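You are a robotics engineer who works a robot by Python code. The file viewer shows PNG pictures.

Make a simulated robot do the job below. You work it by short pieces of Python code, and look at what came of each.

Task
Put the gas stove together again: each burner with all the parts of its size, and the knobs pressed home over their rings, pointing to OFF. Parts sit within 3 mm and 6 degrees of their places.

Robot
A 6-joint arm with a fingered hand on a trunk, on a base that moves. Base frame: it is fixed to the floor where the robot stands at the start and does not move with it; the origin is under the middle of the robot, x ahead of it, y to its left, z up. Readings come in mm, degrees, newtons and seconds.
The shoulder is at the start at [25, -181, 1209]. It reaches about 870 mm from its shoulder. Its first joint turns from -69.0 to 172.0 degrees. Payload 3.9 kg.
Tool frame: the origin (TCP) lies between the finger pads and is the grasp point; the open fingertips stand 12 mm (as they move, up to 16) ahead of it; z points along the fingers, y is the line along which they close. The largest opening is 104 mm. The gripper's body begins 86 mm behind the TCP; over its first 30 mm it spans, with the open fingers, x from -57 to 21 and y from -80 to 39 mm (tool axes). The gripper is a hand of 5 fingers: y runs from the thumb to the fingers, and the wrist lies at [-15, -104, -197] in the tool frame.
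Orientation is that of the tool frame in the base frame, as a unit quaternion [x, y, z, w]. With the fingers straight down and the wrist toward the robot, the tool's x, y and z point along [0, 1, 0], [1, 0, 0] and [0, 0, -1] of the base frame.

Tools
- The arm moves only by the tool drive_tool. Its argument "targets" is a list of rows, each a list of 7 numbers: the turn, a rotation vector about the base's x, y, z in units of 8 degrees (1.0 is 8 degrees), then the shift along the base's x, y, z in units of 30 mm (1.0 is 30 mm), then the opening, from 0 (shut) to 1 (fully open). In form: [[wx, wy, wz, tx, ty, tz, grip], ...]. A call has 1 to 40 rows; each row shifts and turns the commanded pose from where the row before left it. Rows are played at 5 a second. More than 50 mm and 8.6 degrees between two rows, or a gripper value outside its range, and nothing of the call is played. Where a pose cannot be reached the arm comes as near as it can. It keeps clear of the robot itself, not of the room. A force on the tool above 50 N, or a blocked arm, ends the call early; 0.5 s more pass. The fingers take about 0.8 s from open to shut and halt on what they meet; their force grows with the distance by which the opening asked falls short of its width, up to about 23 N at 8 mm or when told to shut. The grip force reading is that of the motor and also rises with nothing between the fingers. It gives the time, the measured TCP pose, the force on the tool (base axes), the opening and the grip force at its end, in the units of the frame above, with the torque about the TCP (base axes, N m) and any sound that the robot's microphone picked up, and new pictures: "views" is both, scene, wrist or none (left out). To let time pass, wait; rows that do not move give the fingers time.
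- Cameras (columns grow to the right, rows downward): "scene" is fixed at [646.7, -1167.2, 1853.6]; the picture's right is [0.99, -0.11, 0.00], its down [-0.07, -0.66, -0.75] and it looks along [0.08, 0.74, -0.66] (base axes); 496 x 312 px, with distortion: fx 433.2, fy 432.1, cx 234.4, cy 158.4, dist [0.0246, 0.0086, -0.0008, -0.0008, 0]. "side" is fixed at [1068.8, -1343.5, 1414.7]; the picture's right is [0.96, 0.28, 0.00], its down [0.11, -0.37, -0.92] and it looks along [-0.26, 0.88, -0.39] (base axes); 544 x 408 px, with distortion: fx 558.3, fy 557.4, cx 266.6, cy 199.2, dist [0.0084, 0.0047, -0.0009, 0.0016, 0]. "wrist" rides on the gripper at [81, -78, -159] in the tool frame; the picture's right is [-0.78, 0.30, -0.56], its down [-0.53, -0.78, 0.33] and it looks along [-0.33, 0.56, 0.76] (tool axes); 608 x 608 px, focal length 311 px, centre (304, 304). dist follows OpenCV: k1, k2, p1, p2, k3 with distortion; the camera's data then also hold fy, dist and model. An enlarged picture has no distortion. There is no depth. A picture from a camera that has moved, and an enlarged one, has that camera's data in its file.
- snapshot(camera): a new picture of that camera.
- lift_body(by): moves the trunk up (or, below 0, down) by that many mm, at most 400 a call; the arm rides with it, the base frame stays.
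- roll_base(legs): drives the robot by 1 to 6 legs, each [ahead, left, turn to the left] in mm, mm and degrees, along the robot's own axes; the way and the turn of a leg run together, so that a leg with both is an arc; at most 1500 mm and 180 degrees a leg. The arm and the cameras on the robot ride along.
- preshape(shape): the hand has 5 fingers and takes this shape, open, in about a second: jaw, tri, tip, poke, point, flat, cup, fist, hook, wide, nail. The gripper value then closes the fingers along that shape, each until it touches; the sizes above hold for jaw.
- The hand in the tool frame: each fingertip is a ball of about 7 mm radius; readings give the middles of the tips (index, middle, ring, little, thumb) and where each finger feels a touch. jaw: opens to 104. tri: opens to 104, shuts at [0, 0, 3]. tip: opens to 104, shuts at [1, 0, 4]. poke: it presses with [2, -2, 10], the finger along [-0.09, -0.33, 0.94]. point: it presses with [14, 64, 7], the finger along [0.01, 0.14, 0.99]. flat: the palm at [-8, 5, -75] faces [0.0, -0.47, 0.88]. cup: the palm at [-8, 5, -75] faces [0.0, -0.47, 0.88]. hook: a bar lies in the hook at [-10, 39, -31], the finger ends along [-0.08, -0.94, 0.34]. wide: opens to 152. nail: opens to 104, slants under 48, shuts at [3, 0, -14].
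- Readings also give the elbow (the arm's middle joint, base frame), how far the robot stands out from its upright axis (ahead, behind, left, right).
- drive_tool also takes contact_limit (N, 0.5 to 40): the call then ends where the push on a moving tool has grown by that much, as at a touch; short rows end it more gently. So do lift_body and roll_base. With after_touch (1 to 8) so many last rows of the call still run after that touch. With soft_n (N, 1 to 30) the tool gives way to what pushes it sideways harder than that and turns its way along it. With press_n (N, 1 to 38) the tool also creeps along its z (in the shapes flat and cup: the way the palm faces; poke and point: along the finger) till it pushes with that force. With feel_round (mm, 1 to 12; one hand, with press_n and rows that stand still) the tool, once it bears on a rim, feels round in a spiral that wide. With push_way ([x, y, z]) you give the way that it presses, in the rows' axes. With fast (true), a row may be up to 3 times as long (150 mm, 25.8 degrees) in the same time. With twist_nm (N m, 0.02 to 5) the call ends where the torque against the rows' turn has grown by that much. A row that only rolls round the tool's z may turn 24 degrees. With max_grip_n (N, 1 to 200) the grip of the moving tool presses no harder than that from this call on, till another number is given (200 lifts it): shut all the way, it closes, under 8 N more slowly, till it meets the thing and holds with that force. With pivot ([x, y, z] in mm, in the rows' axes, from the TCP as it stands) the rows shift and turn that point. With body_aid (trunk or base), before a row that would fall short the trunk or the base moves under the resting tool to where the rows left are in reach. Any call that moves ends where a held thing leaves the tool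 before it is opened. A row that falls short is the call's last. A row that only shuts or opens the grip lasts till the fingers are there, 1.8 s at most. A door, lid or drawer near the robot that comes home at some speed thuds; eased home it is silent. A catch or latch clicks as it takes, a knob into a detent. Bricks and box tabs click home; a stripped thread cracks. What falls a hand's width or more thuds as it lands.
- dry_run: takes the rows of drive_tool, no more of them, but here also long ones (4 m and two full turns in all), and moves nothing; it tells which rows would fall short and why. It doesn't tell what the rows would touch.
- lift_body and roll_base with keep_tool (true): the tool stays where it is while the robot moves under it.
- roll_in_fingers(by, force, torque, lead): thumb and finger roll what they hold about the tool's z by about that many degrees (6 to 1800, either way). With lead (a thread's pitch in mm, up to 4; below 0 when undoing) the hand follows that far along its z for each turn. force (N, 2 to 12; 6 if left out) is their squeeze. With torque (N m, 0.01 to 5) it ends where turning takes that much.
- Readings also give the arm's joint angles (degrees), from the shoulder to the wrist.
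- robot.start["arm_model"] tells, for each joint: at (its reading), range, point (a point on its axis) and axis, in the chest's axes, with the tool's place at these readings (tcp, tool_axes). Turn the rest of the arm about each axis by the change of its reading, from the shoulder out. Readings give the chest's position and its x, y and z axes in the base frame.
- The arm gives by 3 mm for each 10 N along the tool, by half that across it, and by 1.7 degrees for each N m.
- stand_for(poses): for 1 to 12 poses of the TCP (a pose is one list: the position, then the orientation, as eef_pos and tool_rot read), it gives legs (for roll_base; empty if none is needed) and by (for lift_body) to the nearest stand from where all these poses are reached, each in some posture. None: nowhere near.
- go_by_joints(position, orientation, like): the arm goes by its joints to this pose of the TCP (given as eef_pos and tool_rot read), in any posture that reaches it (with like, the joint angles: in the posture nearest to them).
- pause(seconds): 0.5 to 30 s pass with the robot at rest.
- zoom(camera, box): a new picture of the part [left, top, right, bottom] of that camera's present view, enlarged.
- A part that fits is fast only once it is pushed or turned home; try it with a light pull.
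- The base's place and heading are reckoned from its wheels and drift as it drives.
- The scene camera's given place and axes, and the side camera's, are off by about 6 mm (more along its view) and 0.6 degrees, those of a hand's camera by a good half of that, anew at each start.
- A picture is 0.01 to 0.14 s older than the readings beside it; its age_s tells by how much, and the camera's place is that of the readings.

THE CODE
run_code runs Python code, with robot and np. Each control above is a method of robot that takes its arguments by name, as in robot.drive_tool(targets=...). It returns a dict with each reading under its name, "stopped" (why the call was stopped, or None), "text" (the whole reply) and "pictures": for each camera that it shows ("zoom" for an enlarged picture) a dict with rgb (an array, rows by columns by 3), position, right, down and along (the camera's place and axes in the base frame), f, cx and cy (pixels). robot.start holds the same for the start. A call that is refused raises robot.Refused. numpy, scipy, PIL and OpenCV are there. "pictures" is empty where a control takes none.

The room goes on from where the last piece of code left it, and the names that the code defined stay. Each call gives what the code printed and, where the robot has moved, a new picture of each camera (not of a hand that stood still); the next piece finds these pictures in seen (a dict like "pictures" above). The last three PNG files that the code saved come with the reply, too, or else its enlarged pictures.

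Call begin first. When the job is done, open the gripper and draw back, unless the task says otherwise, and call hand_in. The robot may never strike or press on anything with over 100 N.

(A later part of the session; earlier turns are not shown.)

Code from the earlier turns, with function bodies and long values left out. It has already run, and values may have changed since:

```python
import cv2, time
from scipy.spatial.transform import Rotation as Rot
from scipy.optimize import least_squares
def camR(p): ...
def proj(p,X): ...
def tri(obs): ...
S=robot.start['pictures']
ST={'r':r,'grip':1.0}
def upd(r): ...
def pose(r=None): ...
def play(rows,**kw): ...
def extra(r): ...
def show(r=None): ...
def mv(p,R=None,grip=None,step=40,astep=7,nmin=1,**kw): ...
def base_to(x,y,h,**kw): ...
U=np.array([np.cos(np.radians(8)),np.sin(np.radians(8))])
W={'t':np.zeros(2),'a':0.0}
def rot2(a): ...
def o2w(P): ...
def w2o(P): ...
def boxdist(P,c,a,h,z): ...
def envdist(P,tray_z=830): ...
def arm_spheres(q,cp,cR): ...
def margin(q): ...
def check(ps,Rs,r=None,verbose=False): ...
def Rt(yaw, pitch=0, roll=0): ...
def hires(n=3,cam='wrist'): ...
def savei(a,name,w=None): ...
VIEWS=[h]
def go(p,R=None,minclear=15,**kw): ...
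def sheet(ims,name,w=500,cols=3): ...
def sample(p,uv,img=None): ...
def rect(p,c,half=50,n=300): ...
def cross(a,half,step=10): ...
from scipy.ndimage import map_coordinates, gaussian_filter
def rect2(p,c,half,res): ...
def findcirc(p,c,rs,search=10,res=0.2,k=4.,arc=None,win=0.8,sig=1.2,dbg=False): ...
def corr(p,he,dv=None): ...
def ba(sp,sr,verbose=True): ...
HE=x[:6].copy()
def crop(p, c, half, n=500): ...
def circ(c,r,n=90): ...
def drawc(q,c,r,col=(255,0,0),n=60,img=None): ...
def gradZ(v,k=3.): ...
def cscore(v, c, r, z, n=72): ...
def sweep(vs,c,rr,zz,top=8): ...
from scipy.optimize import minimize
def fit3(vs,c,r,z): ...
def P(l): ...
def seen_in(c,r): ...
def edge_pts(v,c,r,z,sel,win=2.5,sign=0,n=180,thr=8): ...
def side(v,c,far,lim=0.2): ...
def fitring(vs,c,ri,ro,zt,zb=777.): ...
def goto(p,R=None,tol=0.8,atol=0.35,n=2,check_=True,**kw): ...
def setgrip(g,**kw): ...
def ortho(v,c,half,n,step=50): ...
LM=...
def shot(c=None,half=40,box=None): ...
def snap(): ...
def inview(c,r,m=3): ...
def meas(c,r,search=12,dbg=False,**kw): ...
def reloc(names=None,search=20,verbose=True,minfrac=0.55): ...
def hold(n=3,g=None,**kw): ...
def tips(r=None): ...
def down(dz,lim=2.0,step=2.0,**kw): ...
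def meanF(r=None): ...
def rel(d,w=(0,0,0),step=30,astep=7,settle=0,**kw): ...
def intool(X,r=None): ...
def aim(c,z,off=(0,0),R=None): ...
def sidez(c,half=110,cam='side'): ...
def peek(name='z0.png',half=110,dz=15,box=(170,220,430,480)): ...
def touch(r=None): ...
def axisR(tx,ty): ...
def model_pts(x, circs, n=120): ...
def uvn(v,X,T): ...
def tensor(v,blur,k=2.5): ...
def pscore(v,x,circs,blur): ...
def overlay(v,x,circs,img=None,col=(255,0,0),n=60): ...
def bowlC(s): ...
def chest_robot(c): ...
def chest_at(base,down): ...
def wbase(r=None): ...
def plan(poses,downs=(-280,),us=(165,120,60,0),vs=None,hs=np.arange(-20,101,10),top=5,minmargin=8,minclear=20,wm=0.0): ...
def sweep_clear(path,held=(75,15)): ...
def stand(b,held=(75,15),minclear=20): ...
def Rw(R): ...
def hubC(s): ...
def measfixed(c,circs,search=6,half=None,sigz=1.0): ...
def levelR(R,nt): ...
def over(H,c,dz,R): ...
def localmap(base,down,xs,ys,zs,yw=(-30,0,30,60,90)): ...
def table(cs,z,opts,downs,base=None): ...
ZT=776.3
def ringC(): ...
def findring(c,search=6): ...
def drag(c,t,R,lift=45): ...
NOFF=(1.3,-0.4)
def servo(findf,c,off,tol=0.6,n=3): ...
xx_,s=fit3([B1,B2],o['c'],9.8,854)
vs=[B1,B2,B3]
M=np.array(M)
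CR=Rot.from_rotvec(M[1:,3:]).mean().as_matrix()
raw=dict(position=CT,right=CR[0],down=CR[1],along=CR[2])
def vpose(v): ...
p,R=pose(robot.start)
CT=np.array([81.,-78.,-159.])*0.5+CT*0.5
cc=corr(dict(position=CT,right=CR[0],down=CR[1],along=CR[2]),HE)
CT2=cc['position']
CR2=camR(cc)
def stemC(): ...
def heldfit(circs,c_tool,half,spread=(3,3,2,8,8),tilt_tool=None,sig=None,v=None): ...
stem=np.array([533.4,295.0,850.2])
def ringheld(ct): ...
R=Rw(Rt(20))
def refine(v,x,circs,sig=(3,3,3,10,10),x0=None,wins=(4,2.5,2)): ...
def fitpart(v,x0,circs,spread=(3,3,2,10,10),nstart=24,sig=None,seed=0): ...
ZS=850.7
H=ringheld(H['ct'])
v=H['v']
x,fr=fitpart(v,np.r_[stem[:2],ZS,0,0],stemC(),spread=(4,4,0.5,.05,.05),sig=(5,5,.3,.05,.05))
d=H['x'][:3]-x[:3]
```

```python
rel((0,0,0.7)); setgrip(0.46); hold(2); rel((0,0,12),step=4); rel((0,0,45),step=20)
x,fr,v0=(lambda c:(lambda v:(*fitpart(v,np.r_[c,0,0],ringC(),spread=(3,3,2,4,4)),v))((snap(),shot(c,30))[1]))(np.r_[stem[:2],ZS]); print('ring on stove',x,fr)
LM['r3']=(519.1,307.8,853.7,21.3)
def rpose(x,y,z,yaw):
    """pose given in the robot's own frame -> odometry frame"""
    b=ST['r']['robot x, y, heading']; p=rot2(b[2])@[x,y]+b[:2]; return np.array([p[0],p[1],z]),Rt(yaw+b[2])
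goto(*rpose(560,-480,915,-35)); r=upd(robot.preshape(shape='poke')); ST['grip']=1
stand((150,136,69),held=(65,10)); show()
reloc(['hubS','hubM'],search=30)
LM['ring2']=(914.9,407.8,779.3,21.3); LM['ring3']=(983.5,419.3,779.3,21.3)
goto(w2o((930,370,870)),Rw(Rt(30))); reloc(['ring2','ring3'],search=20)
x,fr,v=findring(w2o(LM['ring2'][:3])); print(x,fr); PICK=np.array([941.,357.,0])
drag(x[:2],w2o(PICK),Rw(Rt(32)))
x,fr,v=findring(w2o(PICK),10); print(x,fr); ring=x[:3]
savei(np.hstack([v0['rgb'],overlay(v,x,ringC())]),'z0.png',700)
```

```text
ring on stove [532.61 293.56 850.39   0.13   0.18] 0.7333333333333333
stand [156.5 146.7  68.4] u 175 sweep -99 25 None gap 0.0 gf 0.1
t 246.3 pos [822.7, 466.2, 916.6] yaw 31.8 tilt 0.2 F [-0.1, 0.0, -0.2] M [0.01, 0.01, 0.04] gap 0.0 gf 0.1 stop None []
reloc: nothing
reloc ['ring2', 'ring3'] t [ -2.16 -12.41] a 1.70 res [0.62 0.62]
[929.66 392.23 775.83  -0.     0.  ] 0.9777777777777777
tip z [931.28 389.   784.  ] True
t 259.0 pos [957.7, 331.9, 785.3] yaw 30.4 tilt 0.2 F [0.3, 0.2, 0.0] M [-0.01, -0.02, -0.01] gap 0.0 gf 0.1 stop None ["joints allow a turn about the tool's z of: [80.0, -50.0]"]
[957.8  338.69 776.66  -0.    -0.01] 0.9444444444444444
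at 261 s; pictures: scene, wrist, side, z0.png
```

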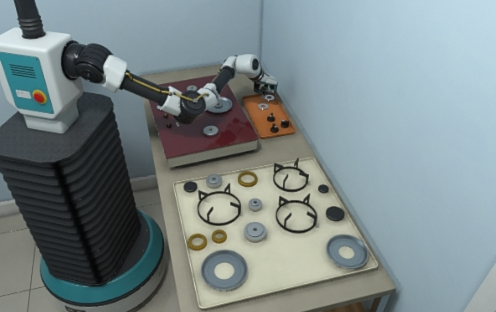

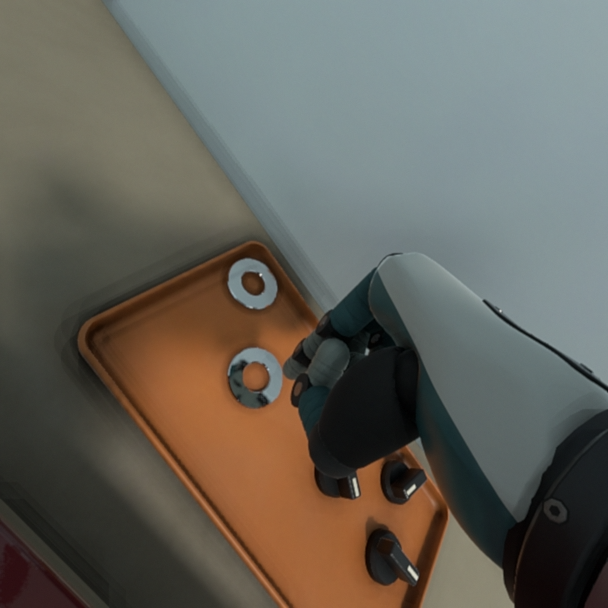

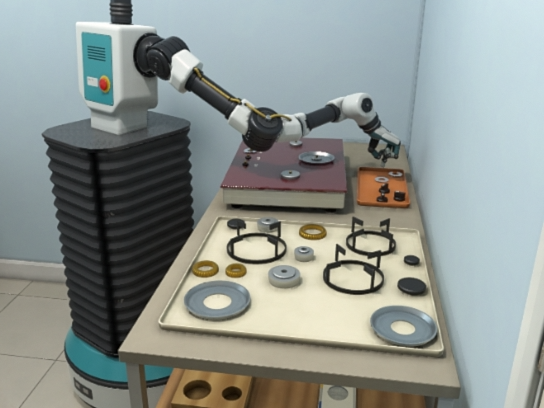

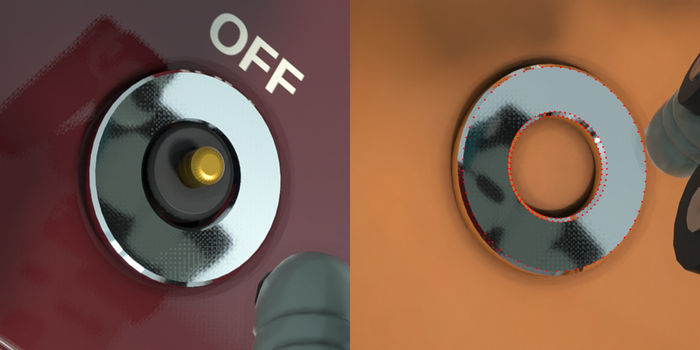

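```python
def pickring(ring):
    R=Rw(Rt(21))
    goto(np.r_[ring[:2]+[-9,-2],835],R); upd(robot.preshape(shape='nail')); ST['grip']=1; setgrip(0.46); r=hold(6); print(r['finger_gap'],r['fingertips'][0],r['fingertips'][4])
    goto(aim(ring,795,NOFF,R),R,step=15); ring,v=servo(findring,ring,NOFF,n=1)
    goto(aim(ring,780,NOFF,R),R,step=6,n=0,contact_limit=3); ring,v=servo(findring,ring,NOFF)
    r=down(15,lim=2.5,step=1.5); r=hold(3,press_n=3); print('down at',r['eef_pos'],touch())
    if r['eef_pos'][2]>771: raise RuntimeError('tips too high')
    r=play([[0]*6+[0.0]]*2,max_grip_n=5,press_n=3); r=rel((0,0,24),step=8); show()
    if r['finger_gap']<30: raise RuntimeError('no ring')
    H=heldfit(ringC(),(1.2,0.3,-8),30,spread=(4,3,1,6,8),sig=(5,5,0.5,5,5))
    p,R=pose(); go((p[0]-5,p[1],900),R,step=25); return H
def findstem(c,v=None,search=5):
    c=np.r_[c[:2],ZS]
    if v is None: snap(); v=shot(c+[0,0,6],18)
    x,fr=fitpart(v,np.r_[c,0,0],stemC(),spread=(search,search,0.5,.05,.05),sig=(8,8,.3,.05,.05)); return x,fr,v
def placering(name,H):
    reloc(['hubS','hubM'],search=30); c=w2o(np.r_[LM[name][:2],ZS]); R=Rw(Rt(21))
    goto(c+[12,-32,35],R); x,fr,v=findstem(c,search=7); print('stem',x[:3],fr,o2w(x[:3])); stem=x[:3]
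    H=ringheld(H['ct']); goto(over(H,stem,25,R),R); goto(over(H,stem,7.5,R),R,step=6,n=1,contact_limit=3)
    for i in range(3):
        H=ringheld(H['ct']); x,fr,v=findstem(stem,H['v'],4); d=H['x'][:3]-x[:3]; print('ring-stem',d,fr)
        if np.hypot(*d[:2])<0.7: break
        rel((-d[0],-d[1],0))
    r=down(11,lim=2.5,step=1.0); show(); H=ringheld(H['ct']); x,fr,v=findstem(stem,H['v'],4); d=H['x'][:3]-x[:3]; print('ring-stem',d,fr)
    savei(overlay(v,H['x'],ringC(),overlay(v,x,stemC()),(0,255,0)),'z0.png',450); return stem,H
H=pickring(ring)
stand((25,-320,88),held=(65,0))
stem,H=placering('k2',H)
```

```text
48.2 [0.7, 31.1, -14.0] [0.6, -32.0, -14.5]
servo 1 err [-0.83 -0.51] fr 0.82 z 776.7
servo 3 err [0.11 0.58] fr 0.92 z 776.9
down at [957.1, 336.4, 767.7] [[4.4, 27.7, -6.0], None, None, None, [-2.8, -26.1, -6.2]]
t 276.7 pos [958.0, 336.7, 790.9] yaw 19.4 tilt 0.3 F [-0.5, 0.1, -0.9] M [-0.01, -0.07, -0.01] gap 36.6 gf 3.6 stop None ['touch: [[-0.4, 22.0, -6.5], -, -, -, [2.1, -20.9, -6.9]]', "joints allow a turn about the tool's z of: [60.0, -60.0]"]
held [ 3.16  1.26 -8.19] tilt(world) -0.0 0.5 n_tool [-0.004, 0.004, -1.0] fr 0.74
stand [  23.1 -328.6   87.5] u -23 sweep 31 3 None gap 35.5 gf 2.4
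reloc ['hubS'] t [-6.67  6.61] a 1.70 res [0.]
stem [544.73 221.31 850.84] 0.8222222222222222 [531.24 244.03 850.84]
held [ 3.2   0.67 -8.02] tilt(world) -1.9 -0.2 n_tool [0.038, 0.01, -0.999] fr 0.81
held [ 3.56  0.85 -7.94] tilt(world) -3.5 0.3 n_tool [0.052, 0.016, -0.999] fr 0.79
ring-stem [1.71 1.11 5.11] 0.75
held [ 3.56  0.83 -7.97] tilt(world) -3.5 0.3 n_tool [0.051, 0.016, -0.999] fr 0.75
ring-stem [0.37 0.5  5.29] 0.7722222222222223
t 290.3 pos [544.6, 217.3, 846.7] yaw 19.5 tilt 0.6 F [1.6, 1.0, -0.2] M [0.06, 0.0, 0.0] gap 36.4 gf 3.4 stop stopped in row 6: the force on the tool changed by as much as was asked; the commanded pose now lies on the row's line, as far along as the tool got ['touch: [[1.0, 22.2, -7.7], -, -, -, [4.1, -21.2, -7.3]]', "joints allow a turn about the tool's z of: [50.0, -120.0]", "stopped in row 6: the force on the tool changed by as much as was asked; the commanded pose now lies on the row's line, as far along as the tool got"]
held [ 3.47  1.39 -8.21] tilt(world) -6.1 -1.2 n_tool [0.102, 0.007, -0.995] fr 0.73
ring-stem [0.12 0.5  2.28] 0.7
at 290 s; pictures: scene, wrist, side, z0.png
```

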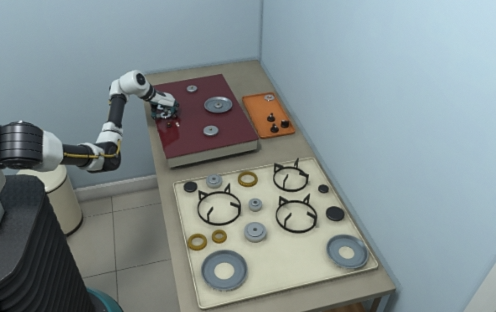

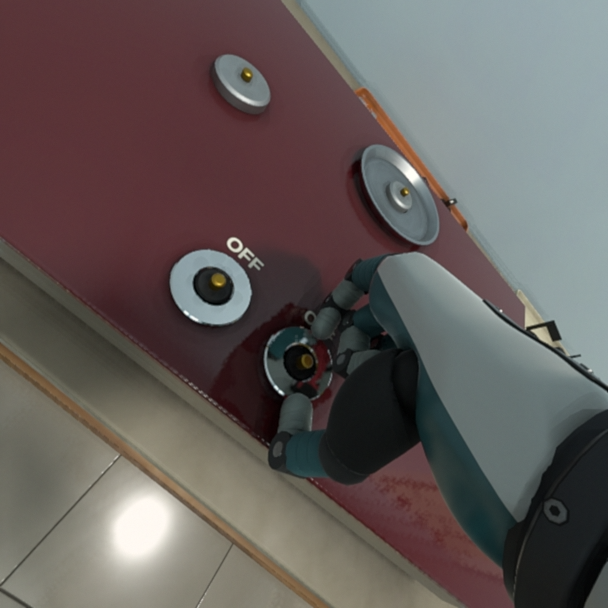

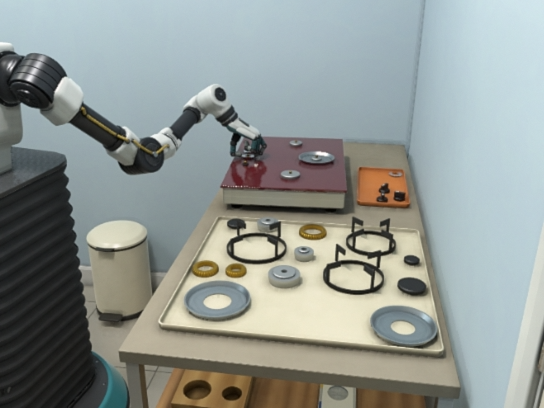

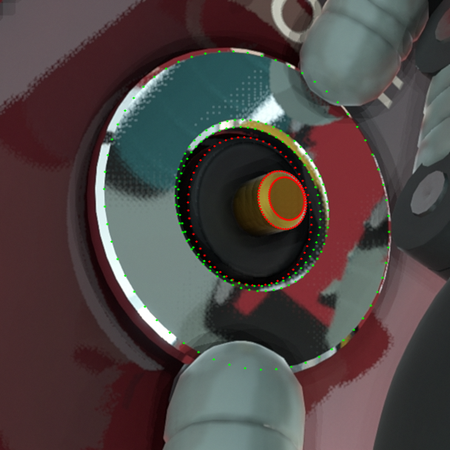

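```python
def ringstate(stem,H):
    H=ringheld(H['ct']); x,fr,v=findstem(stem,H['v'],4); d=H['x'][:3]-x[:3]; print('ring-stem',d,fr); return H,d,x
rel((0,-0.9,0)); r=down(6,lim=2.5,step=0.8); show(); H,d,x=ringstate(stem,H)
savei(overlay(H['v'],H['x'],ringC(),overlay(H['v'],x,stemC()),(0,255,0)),'z0.png',450)
```

```text
t 293.2 pos [545.1, 216.8, 842.5] yaw 19.5 tilt 0.3 F [0.7, -0.6, 1.0] M [-0.01, 0.02, -0.01] gap 35.8 gf 4.9 stop stopped in row 8: the force on the tool changed by as much as was asked; the commanded pose now lies on the row's line, as far along as the tool got ['touch: [[2.4, 21.1, -8.1], -, -, -, [2.8, -21.3, -8.1]]', "joints allow a turn about the tool's z of: [60.0, -120.0]", "stopped in row 8: the force on the tool changed by as much as was asked; the commanded pose now lies on the row's line, as far along as the tool got"]
held [ 3.91  1.24 -8.38] tilt(world) -0.1 0.4 n_tool [-0.004, -0.002, -1.0] fr 0.72
ring-stem [ 1.16 -0.64 -1.21] 0.7388888888888889
at 293 s; pictures: scene, wrist, side, z0.png
```

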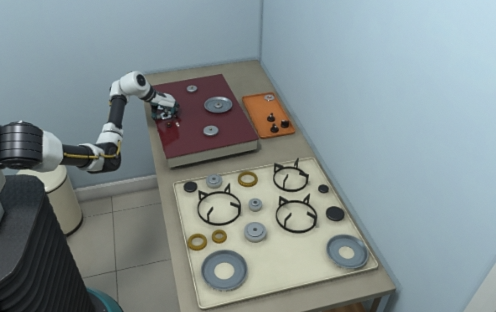

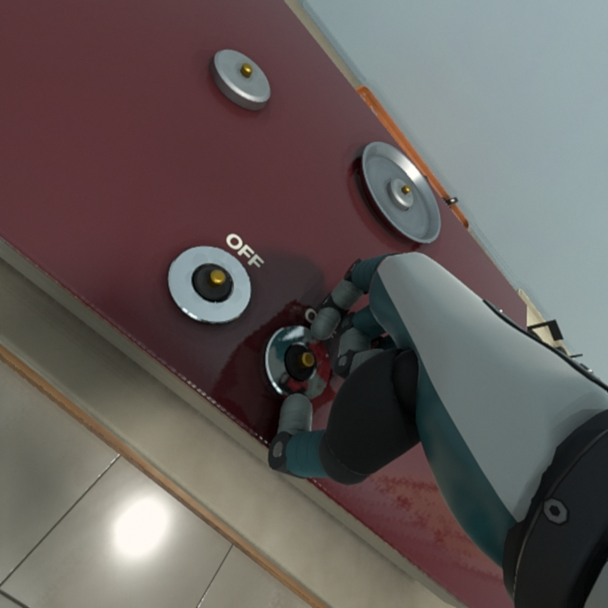

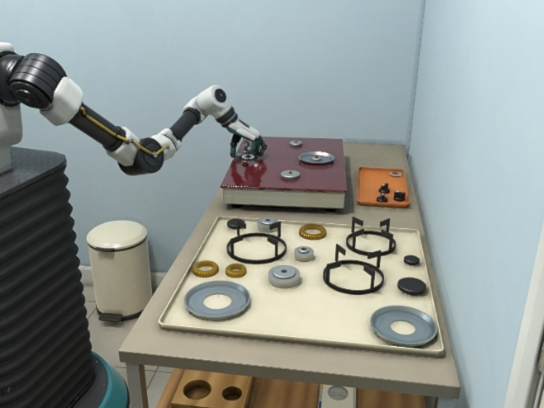

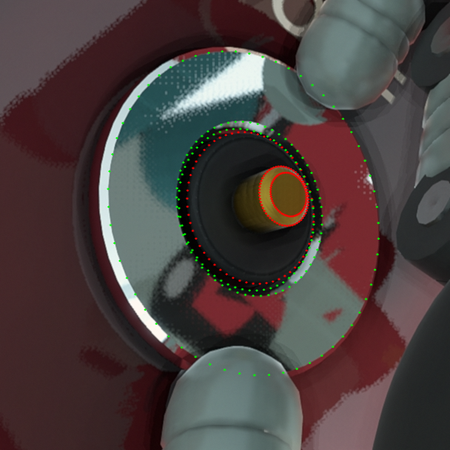

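```python
ZS=849.8
def leavering(stem):
    rel((0,0,0.7)); setgrip(0.46); hold(2); rel((0,0,12),step=4); rel((0,0,45),step=20)
    snap(); v=shot(np.r_[stem[:2],ZS],30); x,fr=fitpart(v,np.r_[stem[:2],ZS,0,0],ringC(),spread=(3,3,2,6,6)); print('ring on stove',x,fr); return v
v0=leavering(stem); LM['r2']=(531,243,852.8,21.3); LM['r3']=(519.1,307.8,852.8,21.3)
reloc(['r2','r3','hubM','hubS'],search=8)
goto(*rpose(560,-480,915,-35)); r=upd(robot.preshape(shape='poke')); ST['grip']=1
stand((140,128,69),held=(65,10))
goto(w2o((930,370,870)),Rw(Rt(30))); reloc(['ring3'],search=25); print(wbase(),wbase()[:2]@U)
x,fr,v=findring(w2o(LM['ring3'][:3])); print(x,fr); ring3=x[:3]
table([ring3[:2]-[3,3],w2o(PICK)[:2]],785,[(10,8),(10,12),(20,10),(0,10)],(-280,-240))
v=shot(ring3,70); savei(np.hstack([cv2.resize(v0['rgb'],(500,500)),ortho(v,np.r_[ring3[:2],774],70,500,step=20)]),'z0.png')
```

```text
ring on stove [543.94 220.05 850.09  -0.01   0.08] 0.775
reloc ['r2', 'r3', 'hubM', 'hubS'] t [-5.29  4.92] a 1.91 res [0.21 0.29 0.32 0.33]
stand [138.1 136.5  69.2] u 156 sweep -62 27 None gap 0.0 gf 0.1
reloc ['ring3'] t [ 0.55 -2.97] a 1.91 res [0.]
[143.94 128.49  69.21] 160.42173046705494
[997.18 389.29 775.15  -0.     0.01] 0.8416666666666667
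-280 (10, 8) [' 20/18', ' 14/57']
-280 (10, 12) ['  4/27', '  1/59']
-280 (20, 10) [' 22/30', ' 12/64']
-280 (0, 10) ['  -   ', '  4/53']
-240 (10, 8) [' 16/40', ' -4/50']
-240 (10, 12) ['  2/45', '-12/53']
-240 (20, 10) [' 10/47', '  3/58']
-240 (0, 10) ['  8/35', '-15/45']
at 309 s; pictures: scene, wrist, side, z0.png
```

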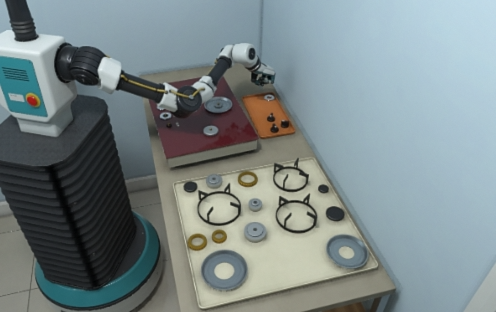

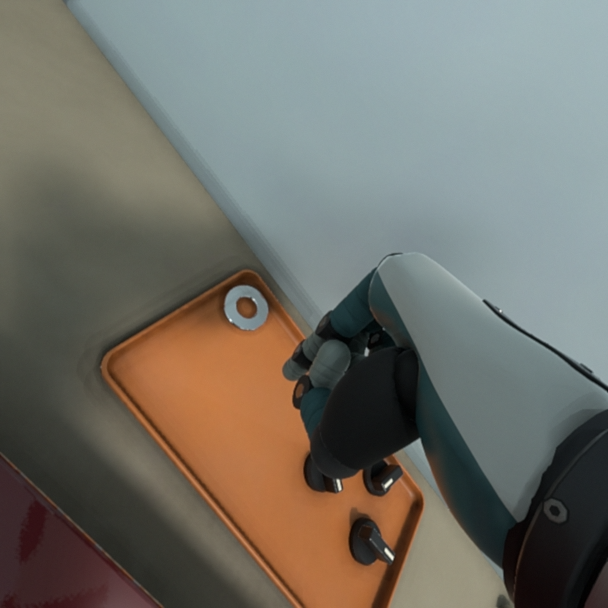

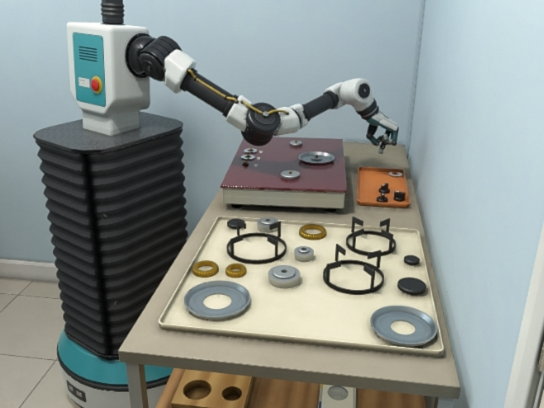

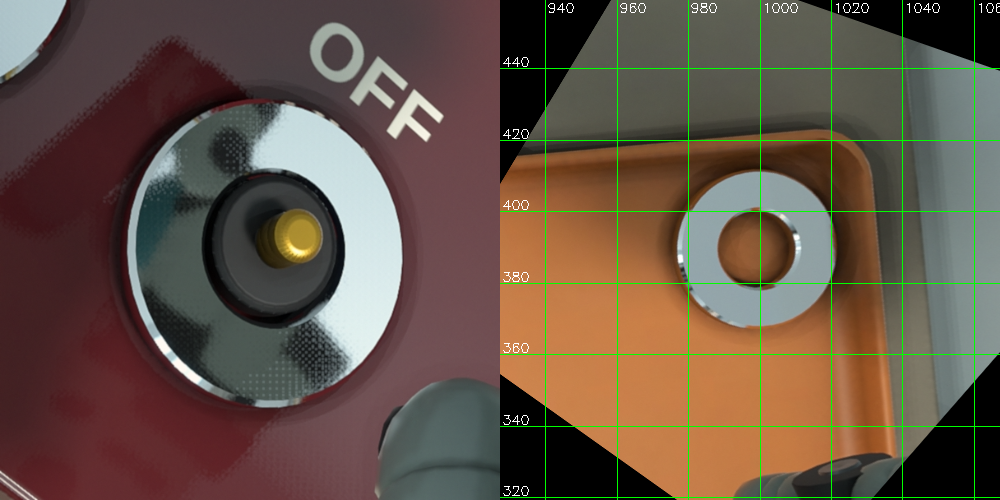

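```python
R=Rw(Rt(15,8)); mid=ring3[:2]*0.5+w2o(PICK)[:2]*0.5
drag(ring3[:2],mid,R,lift=30)
x,fr,v=findring(mid,10); print(x,fr)
drag(x[:2],w2o(PICK),Rw(Rt(30)))
x,fr,v=findring(w2o(PICK),10); print(x,fr); ring=x[:3]
H=pickring(ring)
stand((30,-370,88),held=(65,0))
stem,H=placering('k1',H)
```

```text
tip z [996.98 385.52 780.47] True
t 319.7 pos [972.6, 351.3, 785.3] yaw 13.0 tilt 7.9 F [0.4, -1.2, -0.7] M [0.01, -0.02, -0.02] gap 0.0 gf 0.0 stop None ["joints allow a turn about the tool's z of: [40.0, -50.0]"]
[976.88 358.05 774.93   0.     0.  ] 0.8111111111111111
tip z [975.63 357.42 782.67] True
t 332.3 pos [950.5, 323.2, 785.1] yaw 28.0 tilt 0.5 F [0.6, 0.6, 0.2] M [0.03, -0.02, 0.05] gap 0.0 gf 0.1 stop None ["joints allow a turn about the tool's z of: [60.0, -40.0]"]
[951.89 328.39 776.21  -0.     0.  ] 0.9222222222222223
47.9 [0.1, 31.2, -14.6] [1.1, -32.3, -13.9]
servo 1 err [ 2.06 -1.63] fr 0.89 z 776.9
servo 2 err [ 0.17 -0.09] fr 0.87 z 776.4
down at [953.5, 326.7, 767.8] [None, None, None, None, [-2.9, -26.0, -5.5]]
t 350.1 pos [954.9, 326.1, 789.3] yaw 18.8 tilt 0.3 F [-0.1, 0.0, -0.2] M [0.0, 0.0, 0.0] gap 37.9 gf 4.8 stop None ['touch: [[0.2, 22.3, -8.2], -, -, -, [5.6, -22.0, -8.3]]', "joints allow a turn about the tool's z of: [50.0, -50.0]"]
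held [ 0.46  0.9  -9.07] tilt(world) 0.5 0.2 n_tool [-0.013, 0.003, -1.0] fr 0.66
stand [  28.2 -381.2   87.5] u -25 sweep 34 7 None gap 37.9 gf 5.5
reloc ['hubS'] t [-6.78 14.34] a 1.91 res [0.]
stem [554.37 148.41 849.95] 0.7833333333333333 [542.32 181.17 849.95]
held [ 0.27  1.   -8.92] tilt(world) 0.5 0.2 n_tool [-0.01, 0.002, -1.0] fr 0.73
held [ 0.26  1.04 -8.87] tilt(world) 0.2 0.6 n_tool [-0.008, 0.007, -1.0] fr 0.71
ring-stem [0.75 1.87 5.56] 0.6027777777777777
held [ 0.25  1.06 -8.8 ] tilt(world) 0.2 0.6 n_tool [-0.008, 0.007, -1.0] fr 0.72
ring-stem [ 0.4  -0.22  4.67] 0.6944444444444444
t 363.5 pos [553.2, 147.2, 846.8] yaw 19.2 tilt 0.1 F [1.2, -0.6, 1.3] M [0.01, 0.0, -0.02] gap 36.4 gf 5.2 stop stopped in row 5: the force on the tool changed by as much as was asked; the commanded pose now lies on the row's line, as far along as the tool got ['touch: [[-1.1, 21.3, -8.0], -, -, -, [4.2, -22.5, -8.3]]', "joints allow a turn about the tool's z of: [60.0, -110.0]", "stopped in row 5: the force on the tool changed by as much as was asked; the commanded pose now lies on the row's line, as far along as the tool got"]
held [ 0.25  0.26 -8.43] tilt(world) -5.4 -2.7 n_tool [0.105, -0.016, -0.994] fr 0.69
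ring-stem [-0.73  0.25  3.46] 0.4777777777777778
at 364 s; pictures: scene, wrist, side, z0.png
```

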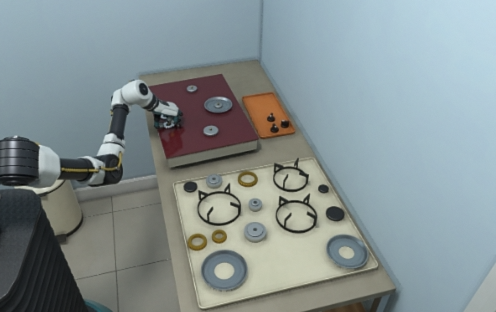

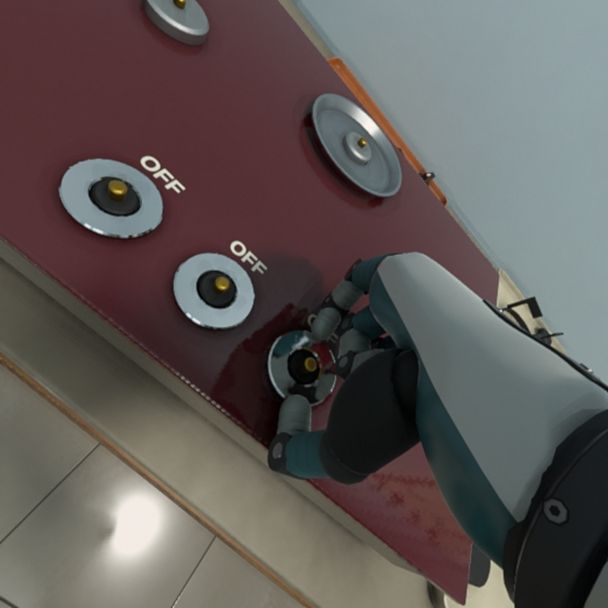

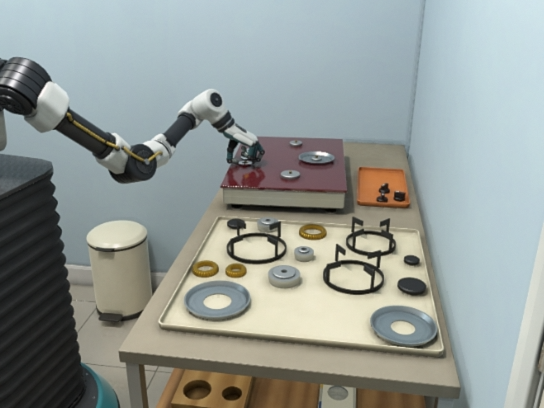

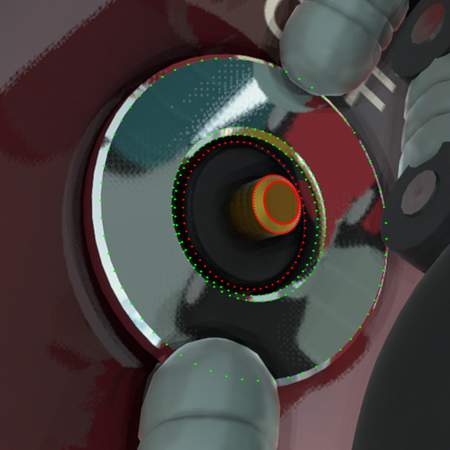

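```python
rel((0.6,-1.0,0)); r=down(7,lim=2.5,step=0.8); show(); H,d,x=ringstate(stem,H)
if d[2]<1 and np.hypot(*H['x'][3:])<2:
    v0=leavering(stem); LM['r1']=(543,178.3,852.8,21.3); reloc(['r1','r2','r3','hubM','hubS'],search=8)
    v=shot(w2o((545,243,ZS)),105); savei(np.hstack([cv2.resize(v0['rgb'],(700,700)),ortho(v,w2o((545,243,ZS)),105,700,step=100)]),'z0.png')
```

```text
t 365.8 pos [554.1, 144.4, 843.3] yaw 19.2 tilt 0.3 F [0.7, -0.1, 1.0] M [0.04, 0.04, 0.02] gap 36.6 gf 4.9 stop stopped in row 7: the force on the tool changed by as much as was asked; the commanded pose now lies on the row's line, as far along as the tool got ['touch: [[-0.9, 20.5, -7.7], -, -, -, [2.1, -22.4, -7.6]]', "joints allow a turn about the tool's z of: [50.0, -110.0]", "stopped in row 7: the force on the tool changed by as much as was asked; the commanded pose now lies on the row's line, as far along as the tool got"]
held [ 0.81  0.36 -8.43] tilt(world) -0.0 -0.1 n_tool [0.001, -0.006, -1.0] fr 0.67
ring-stem [ 0.92 -1.2  -0.7 ] 0.7638888888888888
ring on stove [553.31 148.38 850.38   0.04   0.05] 0.7361111111111112
reloc ['r1', 'r2', 'r3', 'hubM', 'hubS'] t [-3.21  4.22] a 2.62 res [0.75 0.25 0.56 0.05 0.31]
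at 370 s; pictures: scene, wrist, side, z0.png
```

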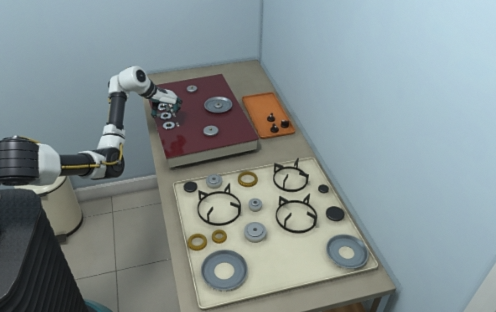

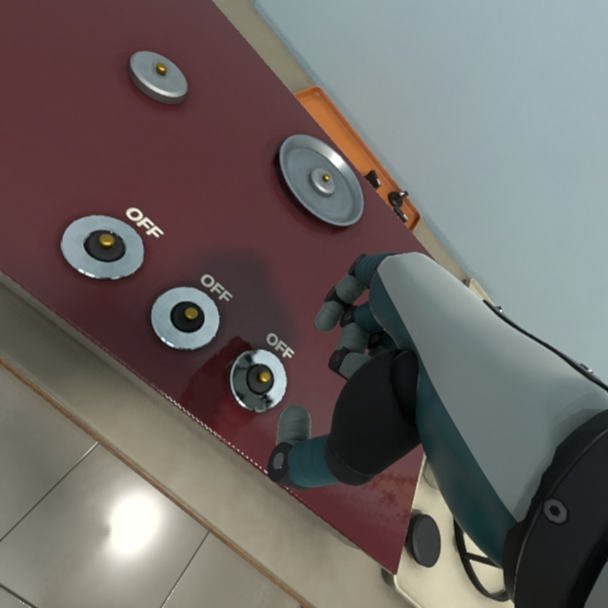

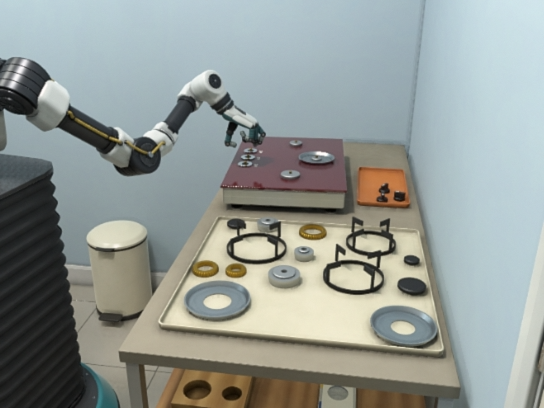

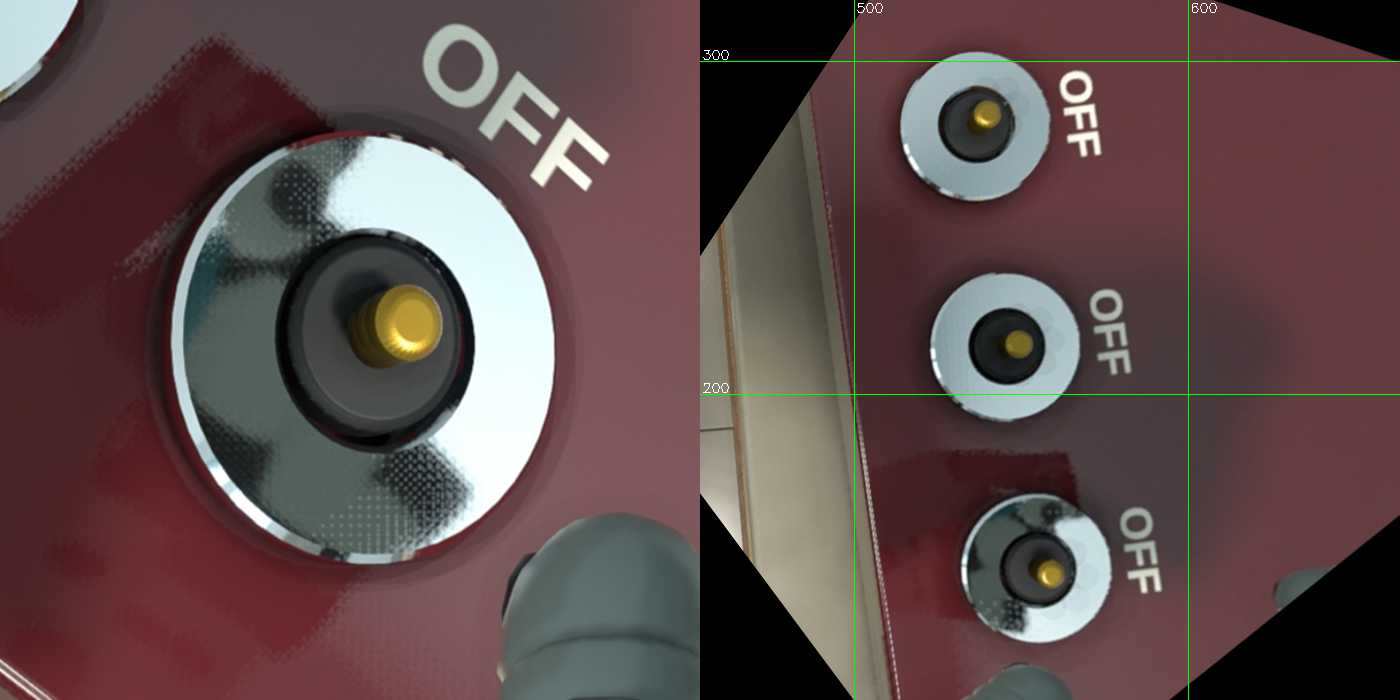

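```python
OFFA=np.degrees(np.arctan2(543-519.1,307.8-178.3)); print(OFFA)
print('A'); oA=plan([((960,262,z),Rt(-22)) for z in (915,802)],us=(160,),vs=np.arange(-300,200,25),hs=np.arange(20,101,5),downs=(-280,-240),top=3)
print('B'); oB=plan([((957,191,z),Rt(5)) for z in (915,802)],us=(160,),vs=np.arange(-300,200,25),hs=np.arange(20,101,5),downs=(-280,-240),top=3)
print('C'); oC=plan([((1006,213,z),Rt(-15)) for z in (850,802)]+[((950,300,802),Rt(65)),((950,300,802),Rt(-25))],us=(160,),vs=np.arange(-300,200,25),hs=np.arange(20,101,5),downs=(-280,-240,-200),top=3,minclear=12)
print('place'); oP=plan([((c[0],c[1],z),Rt(100.5)) for c in [(519,308),(543,178)] for z in (915,872)],us=(160,100,40,0,-20),top=4)
```

```text
10.456617858743138
A
[ 141.  146.   65. -280.] margin 24 clear 41 sing 64 [ 35.  43.   0.  54.   3. -76.  67.]
[ 145.  121.   65. -280.] margin 24 clear 42 sing 63 [ 39.  40.   0.  50.  -2. -76.  67.]
[ 141.  146.   60. -280.] margin 26 clear 43 sing 63 [ 44.  35.   0.  47.  -6. -73.  63.]
B
[ 148.   97.   45. -280.] margin 36 clear 46 sing 70 [ 51.  22.   0.  47.  -1. -62.  29.]
[ 151.   72.   45. -280.] margin 37 clear 50 sing 65 [ 53.  20.   0.  44.  -4. -61.  30.]
[ 141.  146.   40. -280.] margin 38 clear 52 sing 64 [ 53.  21.   0.  44.   0. -60.  23.]
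C
[ 155.   47.   75. -280.] margin 38 clear 46 sing 37 [ 45.  40.   0.  40.  -6. -77.  76.]
[ 148.   97.   70. -280.] margin 37 clear 46 sing 38 [ 42.  39.   0.  45.  -5. -78.  73.]
[ 151.   72.   70. -280.] margin 37 clear 47 sing 36 [ 48.  36.   0.  39. -10. -76.  73.]
place
[  86. -324.   80. -280.] margin 23 clear 87 sing 70 [ 35.  30.   0.  93.  42. -87. -16.]
[  39. -281.   80. -280.] margin 29 clear 102 sing 81 [ 28.  43.   0.  95.  54. -81. -15.]
[  79. -275.   80. -280.] margin 26 clear 74 sing 81 [ 24.  40.   0. 103.  51. -83.  -9.]
[   6. -184.   70. -280.] margin 22 clear 108 sing 81 [ 26.  42.   0. 100.  59. -84. -20.]
at 370 s; pictures: none, as the robot has not moved
```

```python
goto(*rpose(560,-480,925,-35)); r=upd(robot.preshape(shape='tri')); ST['grip']=1; setgrip(0.3)
stand((140,120,64),held=(65,12))
goto(w2o((860,300,905)),Rw(Rt(20))); reloc(['hubS','hubM','hubL'],search=30)
goto(w2o((955,215,880)),Rw(Rt(-20))); snap(); KA=[shot(w2o((960,262,790)),32)]
goto(w2o((975,235,870)),Rw(Rt(45))); snap(); KA.append(shot(w2o((960,262,790)),32))
def mark(v,z,c,half=30):
    """white pointer mark, rectified at height z: centre, direction (mod 180), length, width"""
    a,h,n=rect2(v,np.r_[c[:2],z],half,0.1); hsv=cv2.cvtColor(a,cv2.COLOR_RGB2HSV); g=a.astype(float).min(2)
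    dark=(a.max(2)<75)&(a.sum(2)>0); best=None
    for thr in (70,):
        m=((g>thr)&(hsv[...,1]<75)).astype(np.uint8); nl,lab,stt,cen=cv2.connectedComponentsWithStats(m)
        for i in range(1,nl):
            if not 1200<stt[i,4]<6000: continue
            mm=(lab==i).astype(np.uint8); ringm=(cv2.dilate(mm,np.ones((21,21),np.uint8))>0)&(cv2.dilate(mm,np.ones((9,9),np.uint8))==0)
            fd=dark[ringm].mean()
            if fd<0.7: continue
            lv=(np.median(g[mm>0])+np.median(g[ringm]))/2; m2=(g>lv)&(cv2.dilate(mm,np.ones((7,7),np.uint8))>0)
            yy,xx=np.nonzero(m2); Pp=np.c_[(xx+.5)*0.1-h+c[0],h-(yy+.5)*0.1+c[1]]; mu=Pp.mean(0); w,E=np.linalg.eigh(np.cov(Pp.T))
            o=dict(c=np.r_[mu,z],ang=np.degrees(np.arctan2(E[1,1],E[0,1]))%180,L=np.sqrt(12*w[1]),Wd=np.sqrt(12*w[0]),fd=fd)
            if best is None or np.linalg.norm(mu-c[:2])<np.linalg.norm(best['c'][:2]-c[:2]): best=o
    return best
ms=[mark(v,806,w2o((960,262,0))) for v in KA]; print(ms)
X,e=tri([(v,proj(v,m['c'])[0]) for v,m in zip(KA,ms)]); print(X,e)
savei(np.vstack([np.hstack([cross(rect(v,np.r_[X[:2],X[2]],30,600),30,5) for v in KA]),np.hstack([cross(rect(v,np.r_[X[:2],776.3],30,600),30,5) for v in KA])]),'z0.png',1000)
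```

```text
stand [129.7 120.9  64.7] u 145 sweep -59 34 None gap 31.4 gf 0.1
reloc: nothing
[{'c': array([967.55, 220.03, 806.  ]), 'ang': np.float64(63.20996572645182), 'L': np.float64(10.787796042667074), 'Wd': np.float64(2.434879779937301), 'fd': np.float64(0.9959150326797386)}, {'c': array([965.03, 217.66, 806.  ]), 'ang': np.float64(63.29351395265281), 'L': np.float64(10.771983773076105), 'Wd': np.float64(2.440129572843376), 'fd': np.float64(1.0)}]
[968.63 218.38 797.37] [0.3, 0.3]
at 389 s; pictures: scene, wrist, side, z0.png
```

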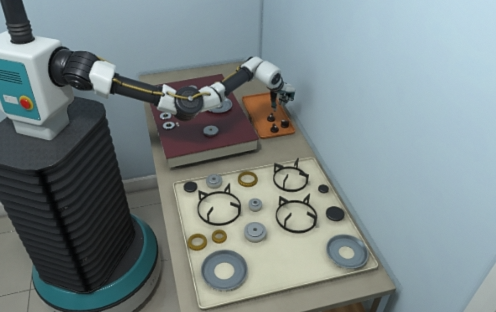

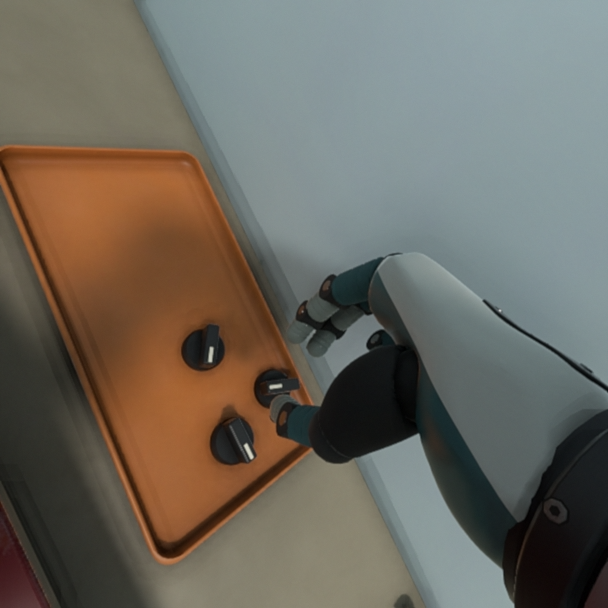

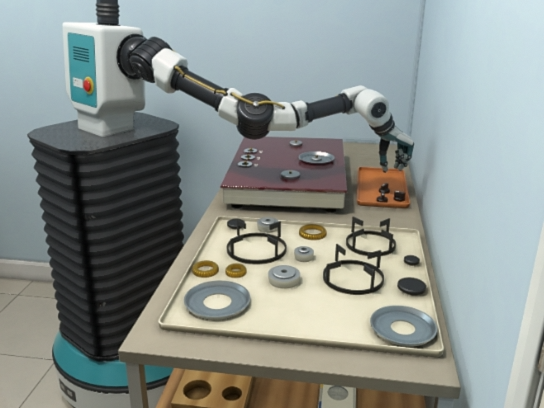

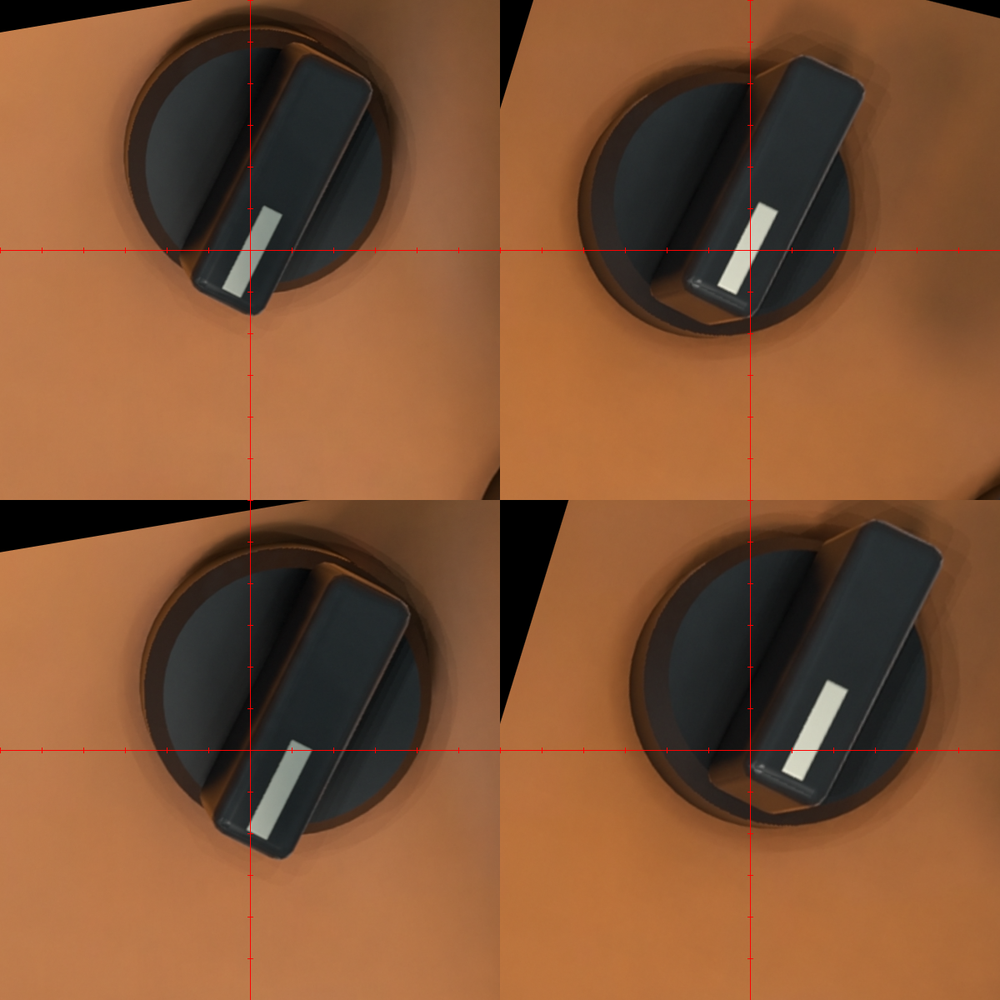

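```python
c0=X[:2]+8.5*np.array([np.cos(np.radians(63.2)),np.sin(np.radians(63.2))])
best=max((fit3(KA,c0+np.array(d),r0,z0) for d in [(0,0),(1,0),(0,1),(-1,0),(0,-1)] for r0,z0 in ((17,782),(14.5,785))),key=lambda t:t[1]); print(best,c0)
P(sweep(KA,best[0][:2],np.arange(12,19,.1),np.arange(773,792,0.2)))
v=sidez((975,222,790),62); a=cv2.resize(v['rgb'],None,fx=2,fy=2,interpolation=cv2.INTER_CUBIC); savei(a,'z0.png'); print(v['f']*2/((np.array([1006,213,790])-v['position'])@v['along']), np.degrees(np.arcsin((1414.7-790)/np.linalg.norm(np.array([1006,213,790])-v['position']))))
```

```text
(array([971.08, 225.87,  16.86, 782.02]), np.float64(0.4822536588420492)) [972.47 225.96]
[(16.9, 782.0, 0.48), (17.6, 778.8, 0.41), (17.8, 785.2, 0.31), (18.6, 778.4, 0.27), (15.5, 787.0, 0.24), (18.5, 790.2, 0.23), (18.2, 791.2, 0.23), (15.7, 785.2, 0.22)]
8.876475725411852 21.853185650381384
at 389 s; pictures: z0.png
```

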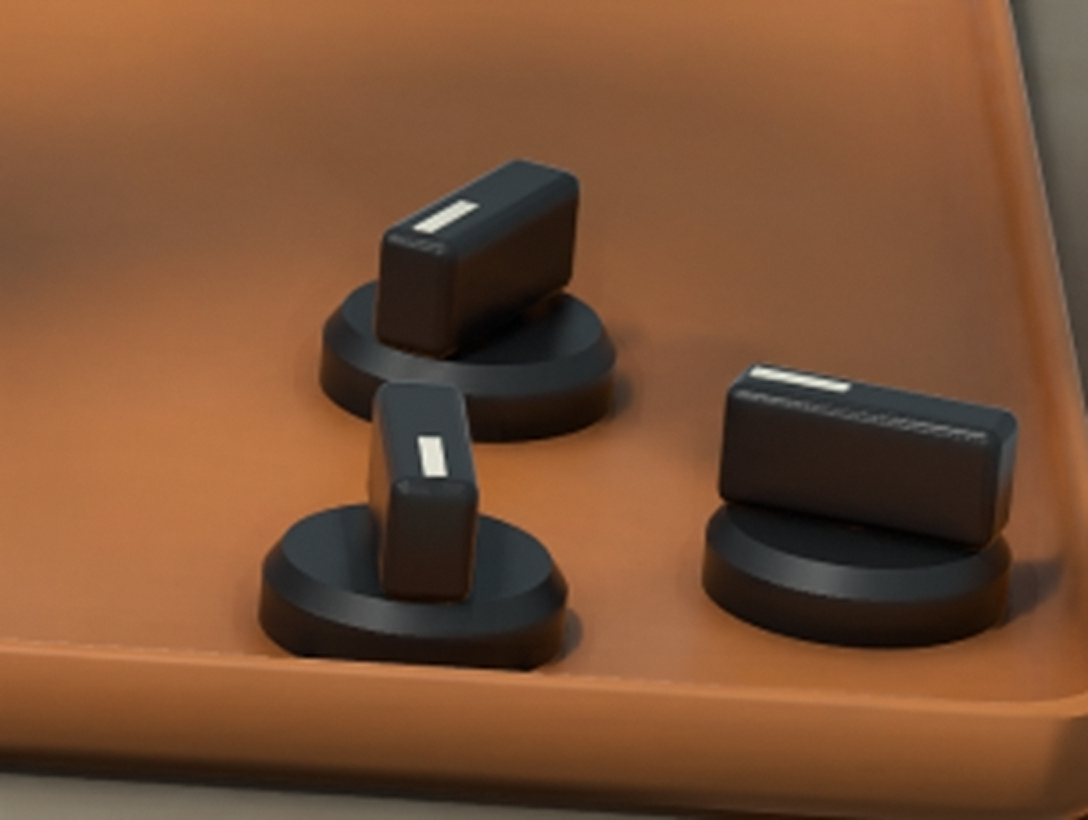

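```python
KH=23.0
def dirv(a): return np.array([np.cos(np.radians(a)),np.sin(np.radians(a))])
def findknob(c,ptr,zb=ZT,v=None):
    if v is None: snap(); v=shot(np.r_[c[:2],zb+15],30)
    m=mark(v,zb+KH,np.r_[np.array(c[:2])+8.7*dirv(ptr),0],half=22)
    if m is None: return None
    a=m['ang']+180*np.round((ptr-m['ang'])/180)
    return np.r_[m['c'][:2]-8.7*dirv(a),zb],a,v,m
for v in KA: k=findknob((971,226),243,v=v); print(k[0],k[1],k[3]['L'])
LM['knobs']=None; del LM['knobs']
W['t']=np.array([960.,262.])-rot2(W['a'])@k[0][:2]; print(W)
KOFF=(-0.3,-0.3)
def approachknob(c,ptr,g=0.28,zb=ZT):
    R=Rt(ptr+90); setgrip(g)
    goto(aim(c,zb+70,KOFF,R),R); c,ptr,v,m=findknob(c,ptr,zb); R=Rt(ptr+90)
    goto(aim(c,zb+40,KOFF,R),R,step=15)
    def ff(c): k=findknob(c,ptr,zb); return k[0],1,k[2]
    c,v=servo(ff,c,KOFF,tol=0.9,n=2)
    r=rel((0,0,zb+20.6-pose()[0][2]),step=4,contact_limit=3); show(); c,v=servo(ff,c,KOFF,tol=0.7,n=2); return c,ptr
kc,kp=approachknob(k[0],k[1]-360); print(kc,kp)
peek(half=70,box=(230,290,370,430))
```

```text
[972.49 226.33 776.3 ] 243.26749315611377 11.109911895130725
[971.51 226.13 776.3 ] 243.34606761268645 11.103333612155005
{'t': array([-0.16, -8.27]), 'a': np.float64(2.6177337826410527)}
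servo 0 err [ 0.08 -0.42] fr 1.00 z 776.3
t 397.3 pos [972.2, 224.8, 797.4] yaw -26.4 tilt 0.1 F [0.6, 0.5, -0.3] M [-0.03, 0.0, -0.02] gap 28.9 gf 0.1 stop None ["joints allow a turn about the tool's z of: [10.0, -80.0]"]
servo 2 err [-1.94 -0.73] fr 1.00 z 776.3
[971.04 225.24 776.3 ] -116.59602350679414
at 399 s; pictures: scene, wrist, side, z0.png
```

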